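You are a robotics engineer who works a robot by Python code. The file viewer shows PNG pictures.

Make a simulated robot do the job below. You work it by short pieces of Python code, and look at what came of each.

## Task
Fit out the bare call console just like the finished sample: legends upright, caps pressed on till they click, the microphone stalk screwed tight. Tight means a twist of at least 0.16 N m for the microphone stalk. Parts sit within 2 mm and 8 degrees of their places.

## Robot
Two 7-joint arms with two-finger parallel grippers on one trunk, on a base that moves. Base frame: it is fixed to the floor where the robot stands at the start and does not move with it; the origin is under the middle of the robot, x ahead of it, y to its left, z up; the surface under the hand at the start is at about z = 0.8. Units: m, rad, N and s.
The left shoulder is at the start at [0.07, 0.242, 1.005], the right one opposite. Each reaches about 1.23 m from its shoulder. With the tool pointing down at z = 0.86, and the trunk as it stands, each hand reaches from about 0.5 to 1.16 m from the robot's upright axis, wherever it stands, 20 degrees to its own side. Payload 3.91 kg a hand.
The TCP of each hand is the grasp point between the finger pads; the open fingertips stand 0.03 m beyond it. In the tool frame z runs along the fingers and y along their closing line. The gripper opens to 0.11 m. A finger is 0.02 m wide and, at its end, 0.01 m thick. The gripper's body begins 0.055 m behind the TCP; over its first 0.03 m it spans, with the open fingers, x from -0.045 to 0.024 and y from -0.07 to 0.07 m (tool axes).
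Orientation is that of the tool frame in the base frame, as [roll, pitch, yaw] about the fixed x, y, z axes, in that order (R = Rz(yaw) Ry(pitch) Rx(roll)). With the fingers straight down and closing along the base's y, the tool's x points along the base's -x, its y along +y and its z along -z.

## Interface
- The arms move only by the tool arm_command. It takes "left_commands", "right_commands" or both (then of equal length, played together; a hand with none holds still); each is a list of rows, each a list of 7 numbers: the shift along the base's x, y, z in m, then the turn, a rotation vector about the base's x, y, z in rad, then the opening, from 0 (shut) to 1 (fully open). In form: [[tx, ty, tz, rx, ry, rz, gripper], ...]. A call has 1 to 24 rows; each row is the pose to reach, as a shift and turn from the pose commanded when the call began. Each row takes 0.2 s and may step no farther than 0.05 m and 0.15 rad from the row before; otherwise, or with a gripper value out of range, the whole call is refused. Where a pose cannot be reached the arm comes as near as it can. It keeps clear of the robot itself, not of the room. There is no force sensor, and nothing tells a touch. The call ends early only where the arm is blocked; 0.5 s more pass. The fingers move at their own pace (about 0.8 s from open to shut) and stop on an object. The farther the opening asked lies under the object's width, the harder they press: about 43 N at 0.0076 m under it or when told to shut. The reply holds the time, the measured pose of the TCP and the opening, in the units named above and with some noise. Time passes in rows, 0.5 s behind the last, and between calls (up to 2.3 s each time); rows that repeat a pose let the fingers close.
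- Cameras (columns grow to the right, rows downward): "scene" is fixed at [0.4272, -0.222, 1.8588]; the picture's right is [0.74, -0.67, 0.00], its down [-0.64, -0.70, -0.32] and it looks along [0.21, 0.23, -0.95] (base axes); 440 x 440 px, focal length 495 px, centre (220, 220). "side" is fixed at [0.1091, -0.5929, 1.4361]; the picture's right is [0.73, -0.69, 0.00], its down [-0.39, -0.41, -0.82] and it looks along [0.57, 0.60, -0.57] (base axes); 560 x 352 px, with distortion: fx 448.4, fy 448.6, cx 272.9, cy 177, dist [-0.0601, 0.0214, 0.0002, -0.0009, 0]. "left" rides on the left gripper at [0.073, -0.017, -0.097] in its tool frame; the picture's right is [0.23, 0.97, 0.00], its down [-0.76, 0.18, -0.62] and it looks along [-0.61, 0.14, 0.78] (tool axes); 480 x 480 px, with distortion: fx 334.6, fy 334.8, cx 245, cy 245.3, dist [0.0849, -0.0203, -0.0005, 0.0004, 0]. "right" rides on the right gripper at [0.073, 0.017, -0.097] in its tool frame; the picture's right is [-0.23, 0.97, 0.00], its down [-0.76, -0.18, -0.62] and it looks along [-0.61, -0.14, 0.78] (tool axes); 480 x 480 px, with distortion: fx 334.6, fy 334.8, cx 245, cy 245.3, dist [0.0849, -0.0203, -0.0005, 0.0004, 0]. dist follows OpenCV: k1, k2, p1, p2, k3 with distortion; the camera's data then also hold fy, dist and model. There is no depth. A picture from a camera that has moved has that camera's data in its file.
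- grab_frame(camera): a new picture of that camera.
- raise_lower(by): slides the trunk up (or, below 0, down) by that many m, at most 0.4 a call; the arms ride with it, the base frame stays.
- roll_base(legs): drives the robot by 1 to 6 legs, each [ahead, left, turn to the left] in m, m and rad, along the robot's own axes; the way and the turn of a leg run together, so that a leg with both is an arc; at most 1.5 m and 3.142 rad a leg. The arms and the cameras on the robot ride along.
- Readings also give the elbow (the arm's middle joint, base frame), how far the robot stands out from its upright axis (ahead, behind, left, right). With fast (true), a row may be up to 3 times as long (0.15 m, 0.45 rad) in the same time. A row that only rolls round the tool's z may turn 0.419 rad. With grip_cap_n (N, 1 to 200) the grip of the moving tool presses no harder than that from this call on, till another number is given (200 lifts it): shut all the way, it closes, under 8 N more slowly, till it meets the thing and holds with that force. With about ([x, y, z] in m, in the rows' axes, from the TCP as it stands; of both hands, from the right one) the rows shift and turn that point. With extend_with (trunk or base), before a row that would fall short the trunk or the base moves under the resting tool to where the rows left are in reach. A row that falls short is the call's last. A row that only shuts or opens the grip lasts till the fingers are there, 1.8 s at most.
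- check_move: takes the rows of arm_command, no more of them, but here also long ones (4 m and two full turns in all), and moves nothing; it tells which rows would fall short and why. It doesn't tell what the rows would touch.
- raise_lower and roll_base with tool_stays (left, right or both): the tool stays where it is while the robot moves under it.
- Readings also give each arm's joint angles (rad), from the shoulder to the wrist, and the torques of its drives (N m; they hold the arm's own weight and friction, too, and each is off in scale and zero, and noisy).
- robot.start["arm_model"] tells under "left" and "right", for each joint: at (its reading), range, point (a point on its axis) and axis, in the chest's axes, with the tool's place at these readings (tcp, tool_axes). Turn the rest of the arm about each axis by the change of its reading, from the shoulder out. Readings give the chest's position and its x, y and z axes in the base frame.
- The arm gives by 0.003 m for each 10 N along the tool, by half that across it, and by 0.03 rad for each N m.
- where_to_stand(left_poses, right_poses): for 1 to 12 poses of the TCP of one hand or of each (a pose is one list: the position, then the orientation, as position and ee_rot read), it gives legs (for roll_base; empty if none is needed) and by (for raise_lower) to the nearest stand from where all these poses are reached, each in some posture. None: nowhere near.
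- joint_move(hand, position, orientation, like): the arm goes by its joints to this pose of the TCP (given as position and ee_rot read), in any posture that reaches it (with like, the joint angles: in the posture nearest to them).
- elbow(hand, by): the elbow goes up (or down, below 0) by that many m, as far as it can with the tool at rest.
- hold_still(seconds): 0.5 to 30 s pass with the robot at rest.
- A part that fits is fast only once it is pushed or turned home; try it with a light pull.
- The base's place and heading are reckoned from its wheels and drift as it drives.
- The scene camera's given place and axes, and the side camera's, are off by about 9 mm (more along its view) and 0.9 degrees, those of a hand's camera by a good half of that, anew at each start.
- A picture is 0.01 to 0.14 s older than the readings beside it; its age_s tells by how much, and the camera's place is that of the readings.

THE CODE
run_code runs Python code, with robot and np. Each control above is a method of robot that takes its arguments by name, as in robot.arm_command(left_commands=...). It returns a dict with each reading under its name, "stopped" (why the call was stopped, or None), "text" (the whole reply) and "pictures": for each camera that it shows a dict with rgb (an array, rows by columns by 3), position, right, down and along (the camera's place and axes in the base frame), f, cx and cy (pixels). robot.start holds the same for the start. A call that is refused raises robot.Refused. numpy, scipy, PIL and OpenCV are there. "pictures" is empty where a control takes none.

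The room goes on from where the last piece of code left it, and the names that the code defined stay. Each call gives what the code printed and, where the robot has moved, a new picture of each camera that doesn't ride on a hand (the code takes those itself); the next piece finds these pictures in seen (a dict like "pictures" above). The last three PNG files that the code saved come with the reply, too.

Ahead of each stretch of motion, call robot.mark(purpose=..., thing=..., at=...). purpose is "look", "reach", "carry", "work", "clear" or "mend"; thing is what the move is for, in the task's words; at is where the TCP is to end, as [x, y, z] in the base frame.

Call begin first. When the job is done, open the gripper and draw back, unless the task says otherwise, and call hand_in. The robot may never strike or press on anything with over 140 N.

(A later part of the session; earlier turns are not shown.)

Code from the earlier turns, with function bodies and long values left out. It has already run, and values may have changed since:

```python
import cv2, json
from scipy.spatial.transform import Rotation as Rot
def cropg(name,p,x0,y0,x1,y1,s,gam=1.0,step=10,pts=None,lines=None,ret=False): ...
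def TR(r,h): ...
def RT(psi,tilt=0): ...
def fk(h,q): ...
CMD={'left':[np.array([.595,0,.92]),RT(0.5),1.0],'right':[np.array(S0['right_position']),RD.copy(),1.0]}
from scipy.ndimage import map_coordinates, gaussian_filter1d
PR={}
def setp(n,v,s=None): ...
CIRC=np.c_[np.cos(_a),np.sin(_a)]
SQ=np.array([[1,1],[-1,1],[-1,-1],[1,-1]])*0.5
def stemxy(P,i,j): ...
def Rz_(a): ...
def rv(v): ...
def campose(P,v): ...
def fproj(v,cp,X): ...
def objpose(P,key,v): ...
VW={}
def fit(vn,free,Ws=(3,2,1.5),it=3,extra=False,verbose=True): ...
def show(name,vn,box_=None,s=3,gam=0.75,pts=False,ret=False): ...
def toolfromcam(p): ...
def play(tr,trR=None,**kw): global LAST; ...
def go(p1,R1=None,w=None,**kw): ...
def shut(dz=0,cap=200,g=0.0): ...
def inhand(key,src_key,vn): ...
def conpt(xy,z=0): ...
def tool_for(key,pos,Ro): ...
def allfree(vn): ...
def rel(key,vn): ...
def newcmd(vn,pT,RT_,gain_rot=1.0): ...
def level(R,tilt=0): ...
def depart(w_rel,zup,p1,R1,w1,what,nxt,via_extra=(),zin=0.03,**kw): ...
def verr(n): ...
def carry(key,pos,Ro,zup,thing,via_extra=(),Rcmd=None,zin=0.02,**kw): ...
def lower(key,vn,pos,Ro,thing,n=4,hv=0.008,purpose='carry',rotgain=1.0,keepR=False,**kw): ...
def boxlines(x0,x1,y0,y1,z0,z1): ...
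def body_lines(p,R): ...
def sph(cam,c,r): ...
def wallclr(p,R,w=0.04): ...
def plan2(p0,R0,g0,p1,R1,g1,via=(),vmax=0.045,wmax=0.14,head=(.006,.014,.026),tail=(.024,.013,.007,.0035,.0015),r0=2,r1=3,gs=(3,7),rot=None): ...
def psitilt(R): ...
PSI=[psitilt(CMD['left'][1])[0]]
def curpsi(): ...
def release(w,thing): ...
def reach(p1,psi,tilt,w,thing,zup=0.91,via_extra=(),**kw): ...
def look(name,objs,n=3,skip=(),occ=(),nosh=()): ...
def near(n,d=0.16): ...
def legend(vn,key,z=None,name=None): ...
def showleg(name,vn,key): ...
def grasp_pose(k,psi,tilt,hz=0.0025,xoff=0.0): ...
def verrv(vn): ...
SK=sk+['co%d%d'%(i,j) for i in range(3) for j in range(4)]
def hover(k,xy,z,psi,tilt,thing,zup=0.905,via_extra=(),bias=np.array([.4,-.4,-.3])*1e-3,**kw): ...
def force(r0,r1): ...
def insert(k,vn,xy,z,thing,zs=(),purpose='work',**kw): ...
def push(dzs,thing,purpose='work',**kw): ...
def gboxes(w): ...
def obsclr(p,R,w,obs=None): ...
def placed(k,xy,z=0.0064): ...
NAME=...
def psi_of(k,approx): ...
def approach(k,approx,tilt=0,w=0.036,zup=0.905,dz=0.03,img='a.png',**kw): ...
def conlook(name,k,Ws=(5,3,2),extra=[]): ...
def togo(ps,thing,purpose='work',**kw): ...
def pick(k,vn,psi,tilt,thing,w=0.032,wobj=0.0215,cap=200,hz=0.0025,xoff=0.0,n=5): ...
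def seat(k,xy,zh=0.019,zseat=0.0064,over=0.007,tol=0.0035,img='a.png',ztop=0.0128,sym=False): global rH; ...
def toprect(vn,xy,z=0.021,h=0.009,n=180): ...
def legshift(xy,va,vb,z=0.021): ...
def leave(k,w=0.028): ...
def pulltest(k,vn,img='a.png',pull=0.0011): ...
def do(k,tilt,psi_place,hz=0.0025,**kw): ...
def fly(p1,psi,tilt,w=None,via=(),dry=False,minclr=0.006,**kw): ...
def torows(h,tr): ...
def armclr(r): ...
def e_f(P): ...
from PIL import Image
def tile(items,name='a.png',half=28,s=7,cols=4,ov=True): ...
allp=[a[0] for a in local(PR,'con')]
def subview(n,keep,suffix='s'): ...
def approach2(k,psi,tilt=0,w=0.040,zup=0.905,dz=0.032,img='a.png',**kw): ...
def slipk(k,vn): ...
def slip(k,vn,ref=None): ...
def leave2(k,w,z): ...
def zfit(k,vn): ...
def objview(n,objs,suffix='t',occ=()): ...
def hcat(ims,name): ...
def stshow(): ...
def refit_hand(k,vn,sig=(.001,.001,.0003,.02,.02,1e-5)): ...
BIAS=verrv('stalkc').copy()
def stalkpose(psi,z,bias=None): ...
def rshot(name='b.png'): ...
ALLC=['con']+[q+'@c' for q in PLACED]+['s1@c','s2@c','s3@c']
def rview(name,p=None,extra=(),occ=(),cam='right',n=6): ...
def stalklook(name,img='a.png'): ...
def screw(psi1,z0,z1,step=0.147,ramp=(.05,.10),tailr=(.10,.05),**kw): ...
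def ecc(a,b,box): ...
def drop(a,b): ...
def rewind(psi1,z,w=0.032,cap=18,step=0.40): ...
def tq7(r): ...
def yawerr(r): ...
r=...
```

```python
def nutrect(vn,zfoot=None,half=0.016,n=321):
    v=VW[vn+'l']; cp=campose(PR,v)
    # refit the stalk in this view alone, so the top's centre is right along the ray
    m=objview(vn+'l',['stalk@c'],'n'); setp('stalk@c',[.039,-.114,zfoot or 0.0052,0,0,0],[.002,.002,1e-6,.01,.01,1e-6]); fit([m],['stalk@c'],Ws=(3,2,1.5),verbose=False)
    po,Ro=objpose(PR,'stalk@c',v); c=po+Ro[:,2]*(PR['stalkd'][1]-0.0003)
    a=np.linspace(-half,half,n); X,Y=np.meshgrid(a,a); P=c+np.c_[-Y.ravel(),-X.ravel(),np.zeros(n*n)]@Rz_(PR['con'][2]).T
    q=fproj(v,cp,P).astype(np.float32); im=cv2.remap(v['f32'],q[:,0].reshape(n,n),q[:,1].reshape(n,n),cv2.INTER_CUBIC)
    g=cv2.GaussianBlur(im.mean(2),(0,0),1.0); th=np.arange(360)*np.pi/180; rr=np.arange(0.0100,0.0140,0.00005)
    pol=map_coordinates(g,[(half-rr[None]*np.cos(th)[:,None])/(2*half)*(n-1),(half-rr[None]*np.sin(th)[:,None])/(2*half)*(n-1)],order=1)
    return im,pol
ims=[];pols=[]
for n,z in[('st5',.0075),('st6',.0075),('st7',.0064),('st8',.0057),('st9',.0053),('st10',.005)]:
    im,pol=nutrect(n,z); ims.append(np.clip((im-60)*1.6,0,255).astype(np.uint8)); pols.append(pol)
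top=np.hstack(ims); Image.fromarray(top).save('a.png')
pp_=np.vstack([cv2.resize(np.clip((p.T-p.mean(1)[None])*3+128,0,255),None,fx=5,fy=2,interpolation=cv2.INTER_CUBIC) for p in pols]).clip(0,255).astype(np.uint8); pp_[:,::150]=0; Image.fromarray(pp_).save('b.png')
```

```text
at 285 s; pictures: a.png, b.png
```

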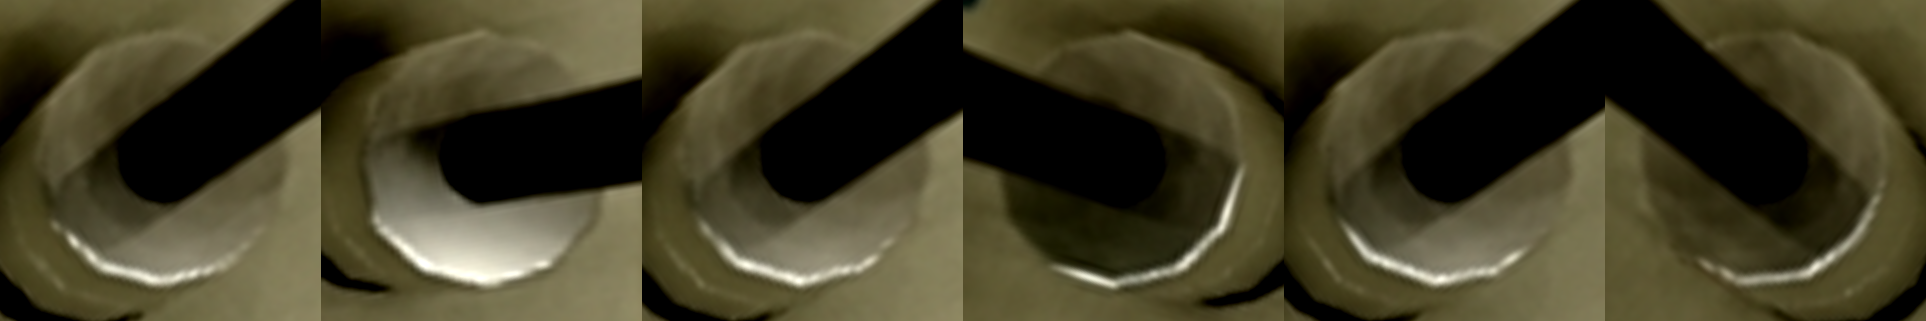

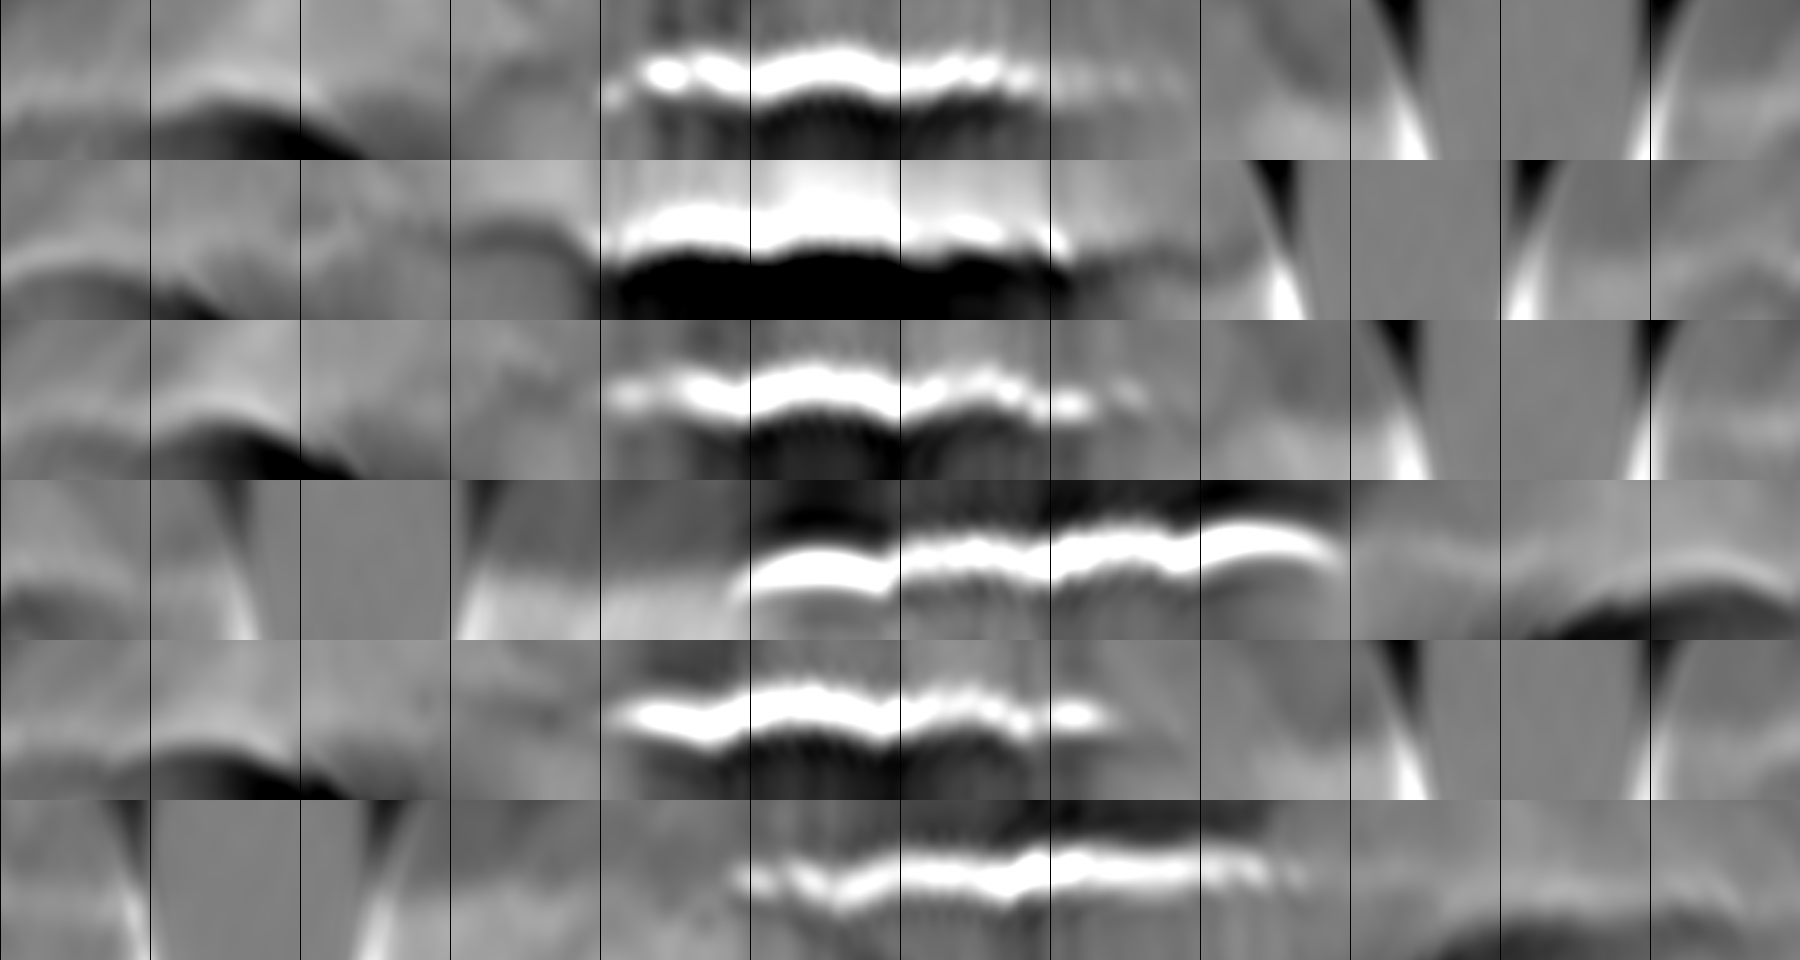

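```python
p0,R0,g0=CMD['left']; ps0=PSI[0]
tr=[(p0,R0,0.0)]+[stalkpose(ps0-a,0.0047)+(0.0,) for a in(4,9,15)]
robot.mark(purpose='work',thing=NAME['stalk'],at=tr[-1][0].tolist()); r=play(tr,grip_cap_n=200); PSI[0]=ps0-15
print(tq7(r),yawerr(r),r['left_grip_width'],r['left_joint angles'],r['stopped'])
stalklook('st11'); drop('st10r','st11r')
def phases(L):
    ims=[];pols=[]
    for n in L:
        im,pol=nutrect(n,0.005); ims.append(np.clip((im-60)*1.6,0,255).astype(np.uint8)); pols.append(pol)
    pp_=np.vstack([cv2.resize(np.clip((p.T-p.mean(1)[None])*3+128,0,255),None,fx=5,fy=2,interpolation=cv2.INTER_CUBIC) for p in pols]).clip(0,255).astype(np.uint8); pp_[:,::150]=0
    t=np.hstack(ims); t=np.pad(t,((0,0),(0,max(0,1800-t.shape[1])),(0,0)))[:,:1800]; Image.fromarray(np.vstack([t,np.dstack([pp_]*3)])).save('b.png')
phases(['st10','st11'])
```

```text
-0.86 7.528590794668411 0.0147 [1.74, 0.005, -1.527, 1.452, -1.415, 1.63, -1.33] None
st11 t 285.9 meas-cmd [ 0.7  0.8 -0.8] w 0.0147 tq [57.73, 0.77, 18.43, -1.66, -0.11, -0.97, -0.86] elbz 1.0959
st11 con:29/0.31 C@c:51/0.26 K@c:37/0.34 2@c:10/0.34 T@c:53/0.18 G@c:76/0.18 3@c:64/0.44 F@c:64/0.30 A@c:47/0.20 P@c:25/0.47 4@c:29/0.60 kb@c:83/0.15 s1@c:30/0.12 s2@c:76/0.13 s3@c:35/0.08
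  err st11 [ 0.94 -0.51 -0.49] [4.5 2.2 8. ]
rel stalk@h st11 [  39.78 -114.48    3.63] [  0.13   0.24 117.33]
  TRI [  38.36 -114.51    5.69   -2.58    6.37    0.  ] cal [ -6.8  -3.    1.  -13.    4.7   5. ]
  boss [-0.18 -0.1 ] F [ 0.05 -0.04] far [ 0.1  -0.04] rod [-0.05 -0.06] nut [-0.1  -0.24]
at 286 s; pictures: scene, side, a.png, b.png
```

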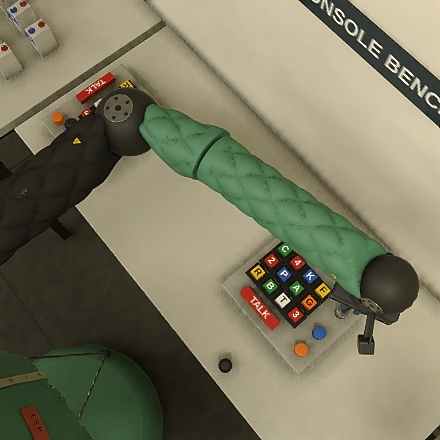

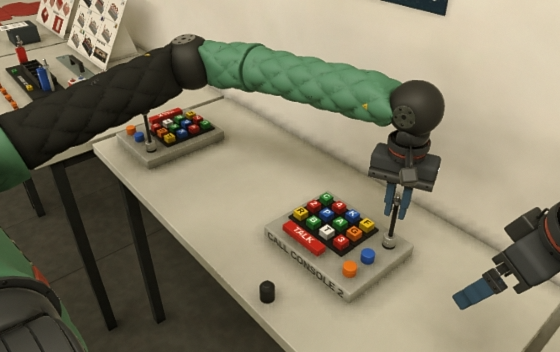

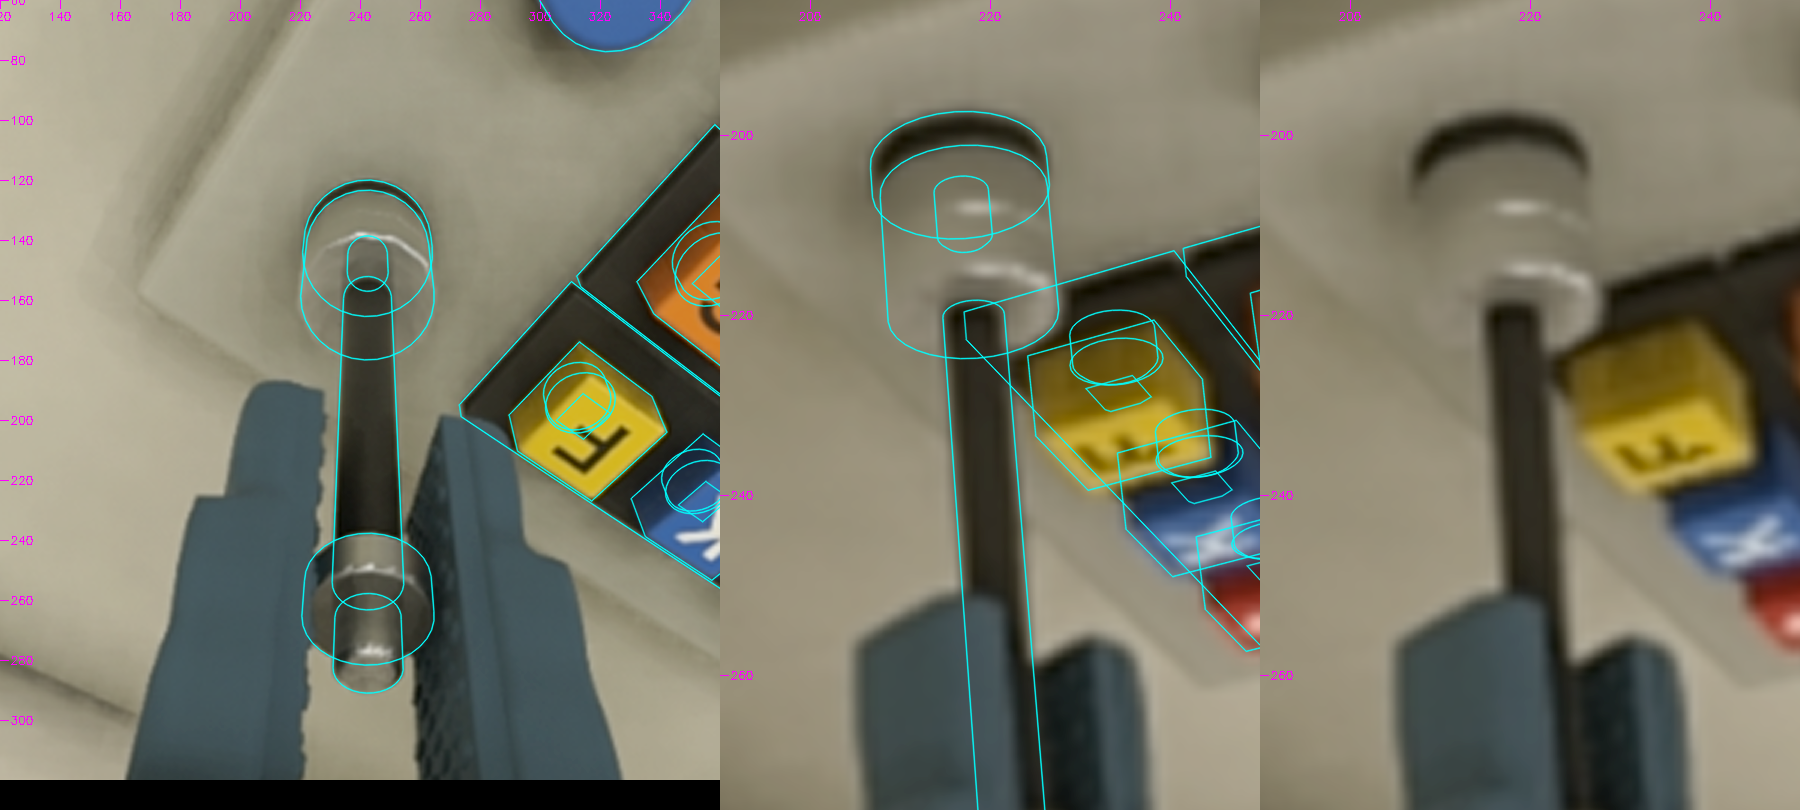

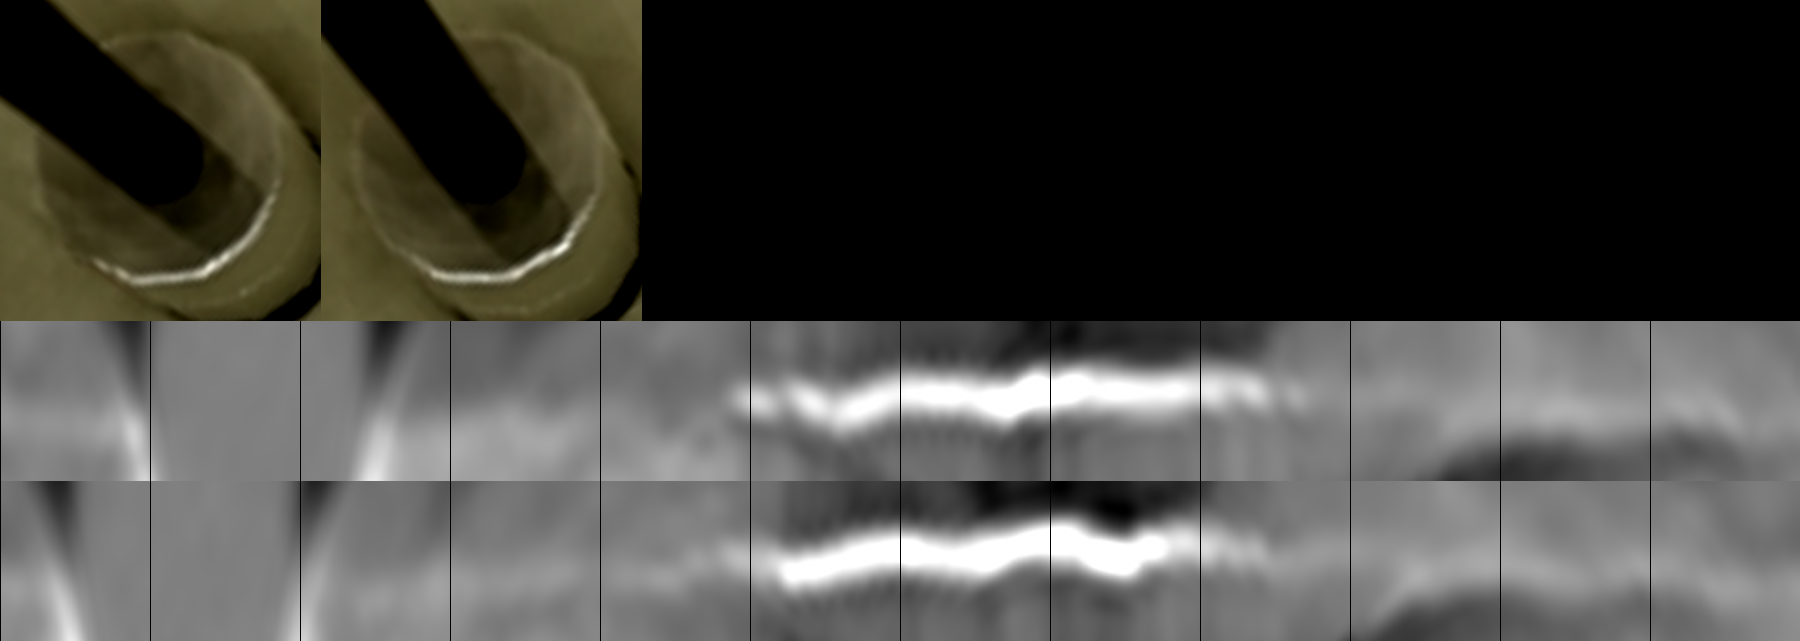

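```python
def rest(n):
    global LAST
    o=[]
    for i in range(n):
        r=robot.hold_still(seconds=0.5); LAST=r; o.append([r['t'],tq7(r),yawerr(r),r['left_joint angles'][-1]])
    o=np.array(o); print(o.T.round(3)); print('mean',o.mean(0).round(3)); return o
o1=rest(6); v=conlook('st12','stalk')
allq=np.array([v['r']['left_joint torques'][-1] for n,v in VW.items() if v['cam']=='left' and '_' not in n and not n.startswith('st1') and not n.endswith('l') and n not in('4c2','tmp')]); print(len(allq),allq.mean(),allq.std())
```

```text
[[286.4   286.9   287.4   287.9   288.4   288.9  ]
 [ -0.82   -0.77   -0.95   -0.93   -0.92   -0.88 ]
 [  7.529   7.529   7.529   7.529   7.529   7.529]
 [ -1.33   -1.33   -1.33   -1.33   -1.332  -1.332]]
mean [287.65   -0.878   7.529  -1.331]
st12 t 288.9 meas-cmd [ 0.6  0.8 -0.8] w 0.0147 tq [57.13, -0.25, 18.14, -1.78, 0.19, -1.11, -0.88] elbz 1.0959
st12 con:29/0.27 C@c:49/0.35 K@c:32/0.37 2@c:11/0.42 T@c:53/0.20 G@c:78/0.17 3@c:63/0.57 F@c:64/0.29 A@c:47/0.21 P@c:25/0.44 4@c:27/0.65 kb@c:83/0.16 s1@c:30/0.12 s2@c:76/0.14 s3@c:33/0.08
  err st12 [ 0.95 -0.55 -0.48] [4.7 2.3 6.2]
129 -0.6978294573643411 0.0641940039257221
at 289 s; pictures: scene, side
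```

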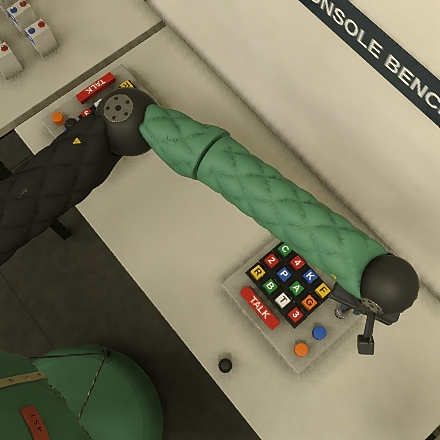

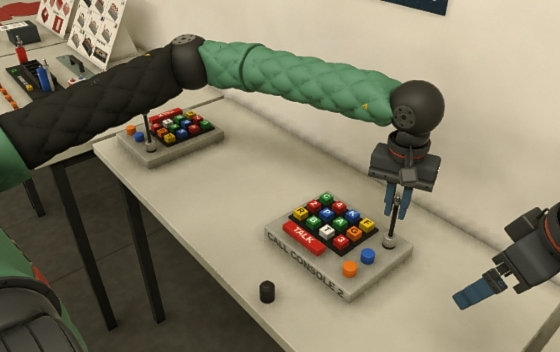

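```python
ps0=PSI[0]; steps=np.cumsum([3,4,4,3,2,1.5,1,.7,.5,.3])
tr=[stalkpose(ps0-a,0.0045)+(0.0,) for a in steps]
robot.mark(purpose='work',thing=NAME['stalk'],at=tr[-1][0].tolist()); r=play(tr); PSI[0]=ps0-steps[-1]
print(tq7(r),yawerr(r),r['left_grip_width'],r['left_joint angles'],r['stopped'])
o2=rest(3); stalklook('st13'); drop('st11r','st13r'); phases(['st10','st11','st13'])
```

```text
-0.79 4.595242139903244 0.0147 [1.728, 0.007, -1.511, 1.457, -1.431, 1.642, -1.677] None
[[291.8   292.3   292.8  ]
 [ -0.76   -0.82   -0.77 ]
 [  4.595   4.595   4.595]
 [ -1.677  -1.677  -1.679]]
mean [292.3    -0.783   4.595  -1.678]
st13 t 292.8 meas-cmd [-0.7 -0.4 -0.5] w 0.0147 tq [56.94, 2.85, 17.55, -1.49, 0.22, -0.03, -0.77] elbz 1.0912
st13 con:26/0.22 C@c:11/0.96 K@c:36/0.27 T@c:44/0.27 G@c:86/0.13 3@c:55/0.30 F@c:74/0.26 A@c:60/0.17 P@c:5/0.09 4@c:40/0.54 kb@c:51/0.17 s1@c:27/0.08 s2@c:24/0.09 s3@c:35/0.12
  err st13 [-0.11 -0.4   0.03] [ 1.4 -2.6  2.5]
rel stalk@h st13 [  38.87 -114.84    3.95] [-3.000e-02  4.600e-01  9.701e+01]
  TRI [  38.32 -114.24    5.54   -5.35    5.95   -0.  ] cal [ -6.5  -3.1   0.9 -13.1   4.4   4.8]
  boss [0.1  0.03] F [-0.06  0.01] far [-0.06  0.02] rod [0.09 0.01] nut [-0.12  0.09]
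at 293 s; pictures: scene, side, a.png, b.png
```

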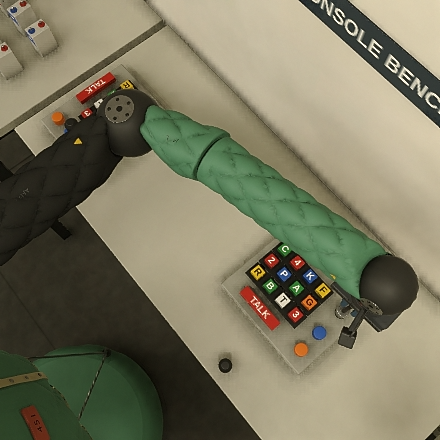

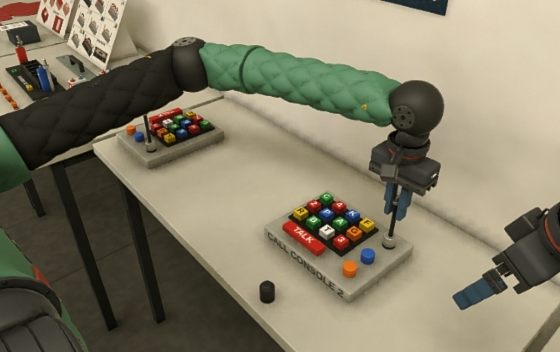

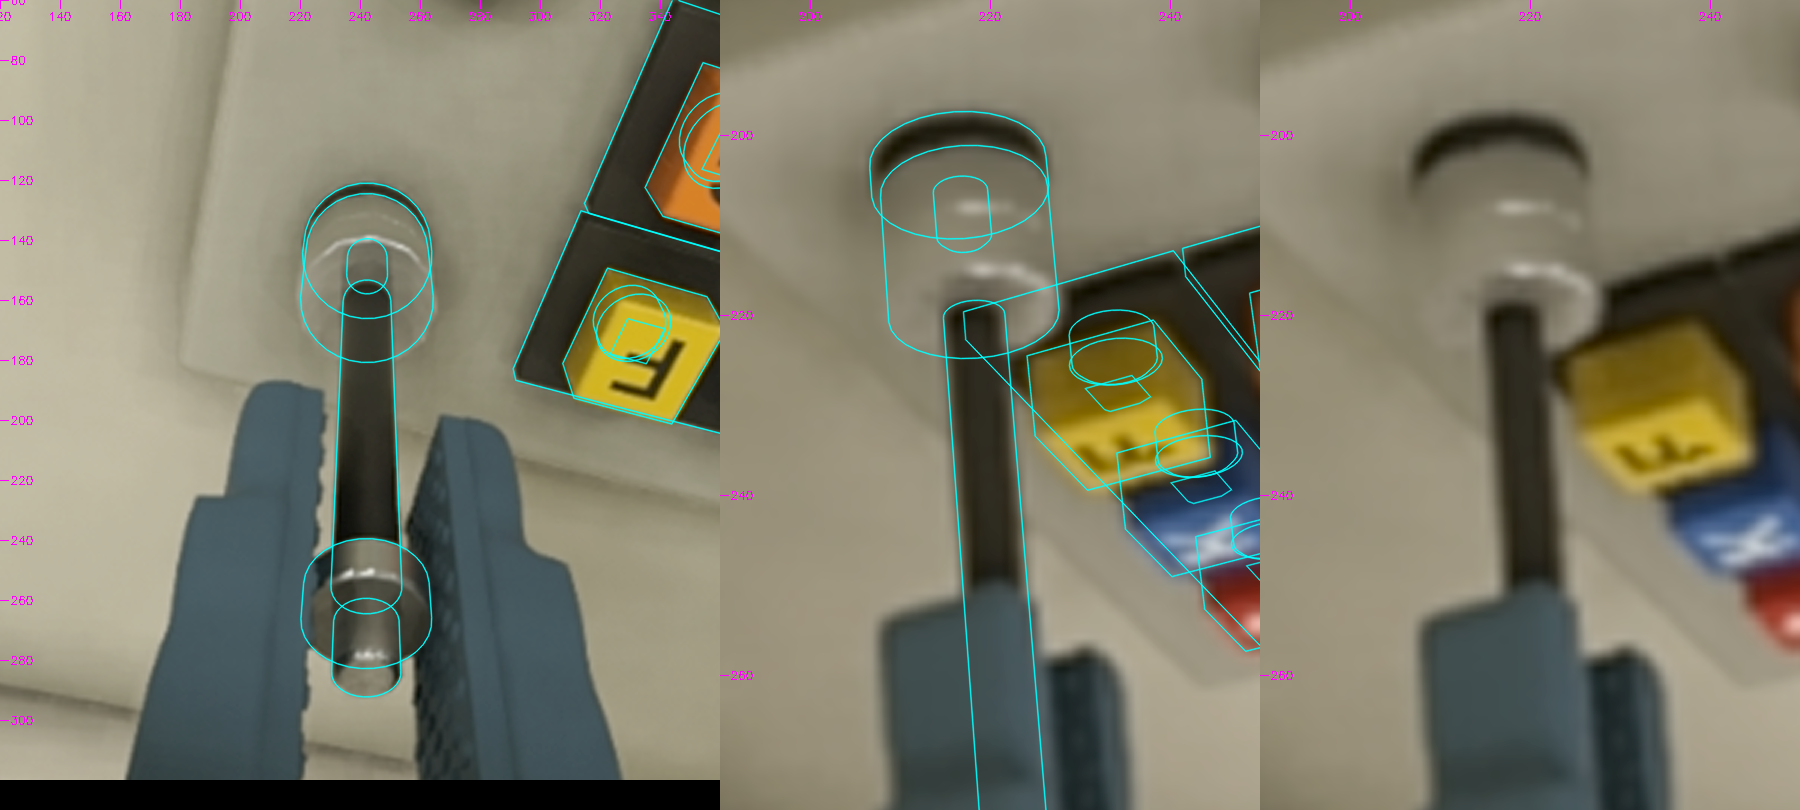

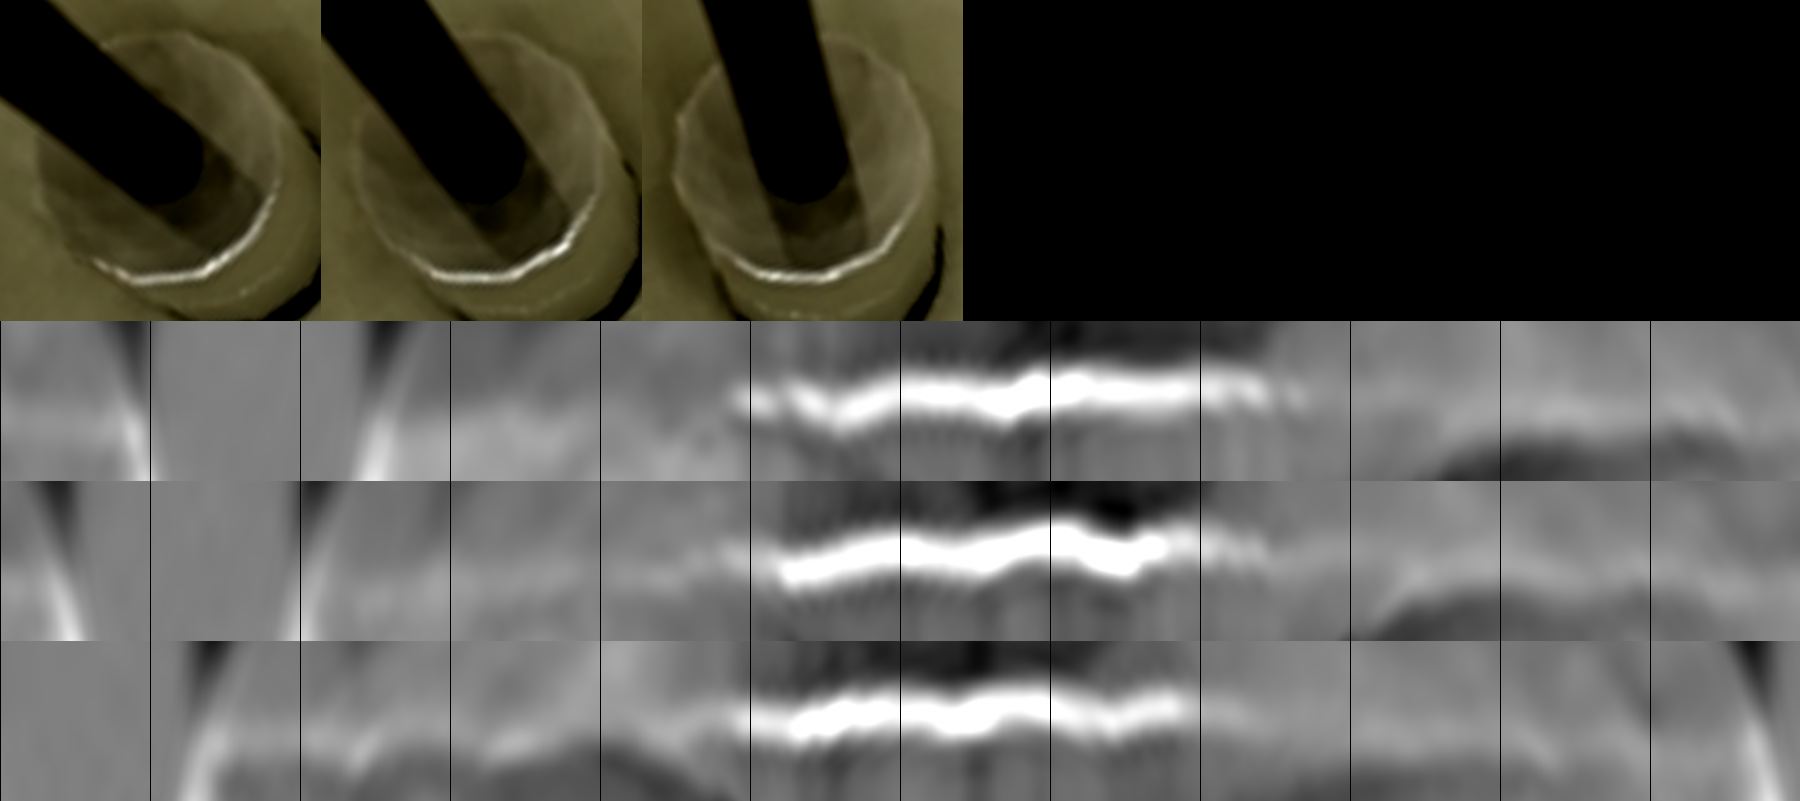

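```python
def simik(q,poses,Wt=np.ones(7),sub=4):
    q=np.array(q,float); p,R,pts,ax=fk('left',q); out=[]; off=poses[0][0]-p; Ro=R.T@poses[0][1]
    for (pa,Ra),(pb,Rb) in zip(poses[:-1],poses[1:]):
        w=Rot.from_matrix(Rb@Ra.T).as_rotvec()
        for s in range(1,sub+1):
            pt=pa+(pb-pa)*s/sub-off; Rt=rv(w*s/sub)@Ra@Ro.T
            for _ in range(2):
                p,R,pts,ax=fk('left',q); J=np.vstack([np.cross(ax,p-pts).T,np.array(ax).T]); e=np.r_[pt-p,Rot.from_matrix(Rt@R.T).as_rotvec()]
                q=q+(J.T/Wt[:,None])@np.linalg.solve(J@(J.T/Wt[:,None])+1e-8*np.eye(6),e)
        out.append(q.copy())
    return out
qs=simik(VW['st3']['r']['left_joint angles'],[stalkpose(a,0.006) for a in np.linspace(265,-70,68)])
print(qs[35].round(3),qs[-1].round(3),fk('left',qs[35])[2][3],fk('left',qs[-1])[2][3])
print(VW['st4']['r']['left_joint angles'],VW['st5']['r']['left_joint angles'])
```

```text
[ 1.796e+00  1.000e-03 -1.592e+00  1.435e+00 -1.334e+00  1.590e+00
 -2.260e-01] [ 1.703e+00  2.000e-03 -1.476e+00  1.449e+00 -1.463e+00  1.677e+00
 -2.906e+00] [0.59766098 0.20521043 1.12538828] [0.6060646  0.20598753 1.07988665]
[1.801, 0.007, -1.592, 1.449, -1.344, 1.574, -0.216] [1.703, 0.003, -1.477, 1.454, -1.464, 1.676, -2.902]
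at 293 s; pictures: none, as the robot has not moved
```

```python
AX=conpt(PR['mic'],0)
def nutpose(psi,beta,h,xo=-0.010):
    "tool point (xo,0,tip) on the stalk's axis, h above the console; body leans away from the camera side by beta"
    R=RT(psi,-beta); return AX+[0,0,h]-R@np.array([xo,0,0.0315])-BIAS,R
def boxd(X,b): b=np.array(b); return np.linalg.norm(np.maximum(0,np.maximum(b[:,0]-X,X-b[:,1])),axis=1)
def stalkclr(p,R):
    zz=np.linspace(0.03,0.120,46); rr=np.where((zz>0.103)&(zz<0.113),0.008,0.0045); X=(AX+zz[:,None]*[0,0,1]-p)@R
    return min((boxd(X,b)-rr).min() for b in[((-.046,.026),(-.07,.07),(-.125,-.055)),((0.03,.106),(-.037,.003),(-.128,-.08))])
TOPS=np.array([conpt(stemxy(PR,i,j)+d,0.021) for i in range(3) for j in range(4) for d in SQ*0.022]+[conpt(PR[q]+c*0.013,0.0215) for q in('shb','sho') for c in CIRC[::2]])
def topclr(p,R,w): 
    X=(TOPS-p)@R; return min(boxd(X,b).min() for b in gboxes(w)+[((-.046,.026),(-.07,.07),(-.085,-.055))])
def segd(a,b,m):
    t=np.clip((m-a)@(b-a)/((b-a)@(b-a)),0,1); return np.linalg.norm(a+t*(b-a)-m)
def armall(q):
    pts=fk('left',q)[2]; o=[]
    for m in(np.array([0.553,0.345,0.965]),AX+[0,0,0.12]): o.append(min(segd(pts[1],pts[3],m),segd(pts[3],pts[5],m))-0.08)
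    return o
def nutpath(psi1,beta=42,N=24):
    ps0=PSI[0]; p0,R0,g0=CMD['left']; h0=(p0+BIAS+R0@[0,0,0.0315]-AX)[2]; t=np.arange(N+1)/N; sm=lambda x:(lambda y:y*y*(3-2*y))(np.clip(x,0,1))
    def ease(t,a=0.2):
        t=np.clip(t,0,1); v=1/(1-a); return np.where(t<a,v*t*t/(2*a),np.where(t>1-a,1-v*(1-t)**2/(2*a),v*(t-a/2)))
    return [nutpose(ps0+(psi1-ps0)*ease(a/0.85),beta*sm((a-0.1)/0.7),h0+(0.008-h0)*sm((a-0.3)/0.7),-0.010*sm(a/0.8)) for a in t]
for psi1 in(83.6,113.6,143.6,173.6):
    P_=nutpath(psi1); qs=simik(LAST['left_joint angles'],P_+[nutpose(psi1-20,42,0.008)]); A=np.array([armall(q) for q in qs])
    print(psi1,'stalk',round(min(stalkclr(p,R) for p,R in P_),4),'tops',round(min(topclr(p,R,0.042) for p,R in P_),4),'wall',round(min(wallclr(p,R) for p,R in P_),3),'arm',A.min(0).round(3),'elbow',fk('left',qs[-2])[2][3].round(3),qs[-2].round(2))
```

```text
83.6 stalk 0.0228 tops 0.0156 wall 0.088 arm [-0.067  0.077] elbow [0.602 0.341 0.964] [ 1.48  0.25 -1.44  1.68 -1.44  0.99 -0.31]
113.6 stalk 0.023 tops 0.0072 wall 0.1 arm [-0.056  0.081] elbow [0.603 0.343 1.004] [ 1.57  0.26 -1.54  1.83 -1.9   0.95  0.52]
143.6 stalk 0.0231 tops 0.003 wall 0.107 arm [-0.01   0.084] elbow [0.608 0.299 1.04 ] [ 1.64  0.17 -1.61  1.87 -2.18  1.21  1.21]
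173.6 stalk 0.023 tops 0.0046 wall 0.111 arm [0.036 0.084] elbow [0.606 0.225 1.087] [ 1.73  0.04 -1.69  1.8  -2.16  1.5   1.71]
at 293 s; pictures: none, as the robot has not moved
```

```python
def nutpath(psi1,beta=42,N=22):
    ps0=PSI[0]; p0,R0,g0=CMD['left']; h0=(p0+BIAS+R0@[0,0,0.0315]-AX)[2]; t=np.arange(N+1)/N; sm=lambda x:(lambda y:y*y*(3-2*y))(np.clip(x,0,1))
    def ease(t,a=0.2):
        t=np.clip(t,0,1); v=1/(1-a); return np.where(t<a,v*t*t/(2*a),np.where(t>1-a,1-v*(1-t)**2/(2*a),v*(t-a/2)))
    return [nutpose(ps0+(psi1-ps0)*ease(a/0.65),beta*sm((a-0.3)/0.55),h0+(0.008-h0)*sm((a-0.42)/0.58),-0.010*sm(a/0.8)) for a in t]
P_=nutpath(173.6); qs=simik(LAST['left_joint angles'],P_+[nutpose(173.6-a,42,0.008) for a in(8,16,24)])
for i,q in enumerate(qs):
    p,R=(P_[i+1] if i+1<len(P_) else nutpose(173.6-8*(i+2-len(P_)),42,0.008)); pp0,RR0=P_[min(i,len(P_)-1)]
    print(i,'step',round(np.linalg.norm(p-pp0),3),round(Rot.from_matrix(R@RR0.T).magnitude(),2),'stalk',round(stalkclr(p,R),3),'tops',round(topclr(p,R,0.037),3),'arm',np.round(armall(q),3),fk('left',q)[2][3].round(2),q.round(2))
p,R=P_[-1]; print(p, p+R@[0,0,-.19])
```

```text
0 step 0.0 0.05 stalk 0.039 tops 0.054 arm [0.097 0.108] [0.6  0.21 1.09] [ 1.73  0.01 -1.51  1.46 -1.43  1.64 -1.63]
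1 step 0.0 0.14 stalk 0.039 tops 0.054 arm [0.098 0.108] [0.6  0.21 1.1 ] [ 1.73  0.01 -1.52  1.46 -1.42  1.64 -1.49]
2 step 0.0 0.23 stalk 0.039 tops 0.054 arm [0.101 0.108] [0.6  0.21 1.1 ] [ 1.74  0.01 -1.53  1.46 -1.42  1.63 -1.26]
3 step 0.001 0.26 stalk 0.039 tops 0.054 arm [0.105 0.108] [0.6  0.21 1.1 ] [ 1.75  0.   -1.54  1.46 -1.4   1.62 -1.  ]
4 step 0.001 0.26 stalk 0.039 tops 0.055 arm [0.108 0.108] [0.6  0.21 1.11] [ 1.76  0.   -1.55  1.45 -1.39  1.62 -0.74]
5 step 0.001 0.26 stalk 0.039 tops 0.055 arm [0.113 0.108] [0.6  0.2  1.11] [ 1.77 -0.   -1.57  1.45 -1.38  1.61 -0.48]
6 step 0.001 0.26 stalk 0.039 tops 0.056 arm [0.116 0.108] [0.6  0.2  1.12] [ 1.78 -0.   -1.58  1.44 -1.36  1.6  -0.22]
7 step 0.001 0.27 stalk 0.039 tops 0.055 arm [0.116 0.108] [0.6  0.21 1.12] [ 1.79  0.01 -1.59  1.45 -1.36  1.56  0.05]
8 step 0.001 0.27 stalk 0.039 tops 0.056 arm [0.113 0.108] [0.6  0.22 1.13] [ 1.8   0.02 -1.6   1.48 -1.37  1.51  0.32]
9 step 0.001 0.27 stalk 0.039 tops 0.056 arm [0.113 0.109] [0.6  0.23 1.13] [ 1.82  0.04 -1.61  1.52 -1.4   1.45  0.61]
10 step 0.003 0.28 stalk 0.037 tops 0.051 arm [0.118 0.107] [0.59 0.23 1.15] [ 1.84  0.05 -1.64  1.57 -1.47  1.39  0.92]
11 step 0.005 0.27 stalk 0.033 tops 0.046 arm [0.13  0.105] [0.59 0.23 1.16] [ 1.87  0.05 -1.68  1.62 -1.56  1.36  1.23]
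12 step 0.007 0.19 stalk 0.029 tops 0.041 arm [0.142 0.101] [0.58 0.23 1.17] [ 1.9   0.04 -1.72  1.65 -1.64  1.36  1.45]
13 step 0.008 0.12 stalk 0.025 tops 0.035 arm [0.151 0.098] [0.58 0.22 1.18] [ 1.92  0.03 -1.75  1.69 -1.73  1.35  1.59]
14 step 0.009 0.08 stalk 0.022 tops 0.028 arm [0.156 0.095] [0.58 0.22 1.19] [ 1.93  0.02 -1.78  1.73 -1.81  1.34  1.66]
15 step 0.009 0.07 stalk 0.021 tops 0.023 arm [0.159 0.093] [0.58 0.21 1.19] [ 1.94  0.01 -1.81  1.76 -1.89  1.33  1.72]
16 step 0.009 0.05 stalk 0.022 tops 0.019 arm [0.16  0.092] [0.58 0.21 1.19] [ 1.94  0.01 -1.83  1.78 -1.96  1.33  1.77]
17 step 0.008 0.03 stalk 0.023 tops 0.017 arm [0.16 0.09] [0.58 0.21 1.19] [ 1.94  0.   -1.85  1.79 -2.    1.33  1.8 ]
18 step 0.007 0.01 stalk 0.024 tops 0.013 arm [0.159 0.088] [0.58 0.21 1.19] [ 1.93  0.   -1.86  1.8  -2.01  1.32  1.81]
19 step 0.005 0.0 stalk 0.024 tops 0.009 arm [0.158 0.085] [0.58 0.21 1.18] [ 1.93 -0.   -1.86  1.8  -2.02  1.32  1.82]
20 step 0.003 0.0 stalk 0.024 tops 0.007 arm [0.157 0.084] [0.58 0.2  1.18] [ 1.92 -0.   -1.87  1.8  -2.02  1.32  1.82]
21 step 0.001 0.0 stalk 0.024 tops 0.007 arm [0.156 0.083] [0.58 0.2  1.18] [ 1.92 -0.   -1.87  1.8  -2.03  1.32  1.82]
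22 step 0.002 0.14 stalk 0.024 tops 0.005 arm [0.146 0.084] [0.58 0.22 1.18] [ 1.92  0.03 -1.87  1.83 -2.06  1.23  1.72]
23 step 0.004 0.28 stalk 0.024 tops 0.007 arm [0.136 0.084] [0.58 0.24 1.18] [ 1.91  0.07 -1.87  1.85 -2.08  1.14  1.6 ]
24 step 0.006 0.42 stalk 0.024 tops 0.008 arm [0.127 0.084] [0.59 0.26 1.17] [ 1.91  0.1  -1.87  1.86 -2.08  1.04  1.48]
[ 0.69157105 -0.28623841  0.86682633] [ 0.56522855 -0.27206682  1.00802384]
at 293 s; pictures: none, as the robot has not moved
```

```python
p0,R0,g0=CMD['left']; w=0.037
tr=[(p0,R0,w/0.11)]+[(p,R,w/0.11) for p,R in P_[1:]]
robot.mark(purpose='reach',thing=NAME['stalk'],at=tr[-1][0].tolist()); r=play(tr,fast=True); PSI[0]=173.6
print(r['left_joint angles'],r['left_elbow'],r['left_joint torques'])
def nutlook(name):
    v=conlook(name,None); return v
setp('stalk@c',[.039,-.114,0.005,0,0,0],[.0005,.0005,.001,.005,.005,1e-5])
skp=SK+[a for a in allp if a[:2] in('st','co')]+['shbb','shob']
v=look('n0',ALLC+['stalk@c'],skip=skp,nosh={'s1@c','s2@c','s3@c'}); fit(['n0'],['v:n0'],Ws=(6,3,2)); verr('n0')
hcat([cropg(None,v,0,0,480,380,2,.75,20,ret=True),show(None,'n0',ret=True,s=2)],'a.png'); rshot()
```

```text
[1.932, -0.009, -1.883, 1.798, -2.037, 1.302, 1.836] [0.5801, 0.2011, 1.1852] [51.35, 5.31, 16.3, -3.91, -0.41, -0.5, -0.72]
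n0 t 298.1 meas-cmd [-0.2 -0.8 -0.9] w 0.0368 tq [51.35, 5.31, 16.3, -3.91, -0.41, -0.5, -0.72] elbz 1.1852
n0 con:23/0.59 K@c:15/0.19 G@c:52/0.17 F@c:113/0.21 kb@c:9/0.61 s1@c:1/0.79 stalk@c:320/0.81
  err n0 [-0.7  -0.96 -2.4 ] [ 2.9  5.6 -2.5]
at 298 s; pictures: scene, side, a.png, b.png
```

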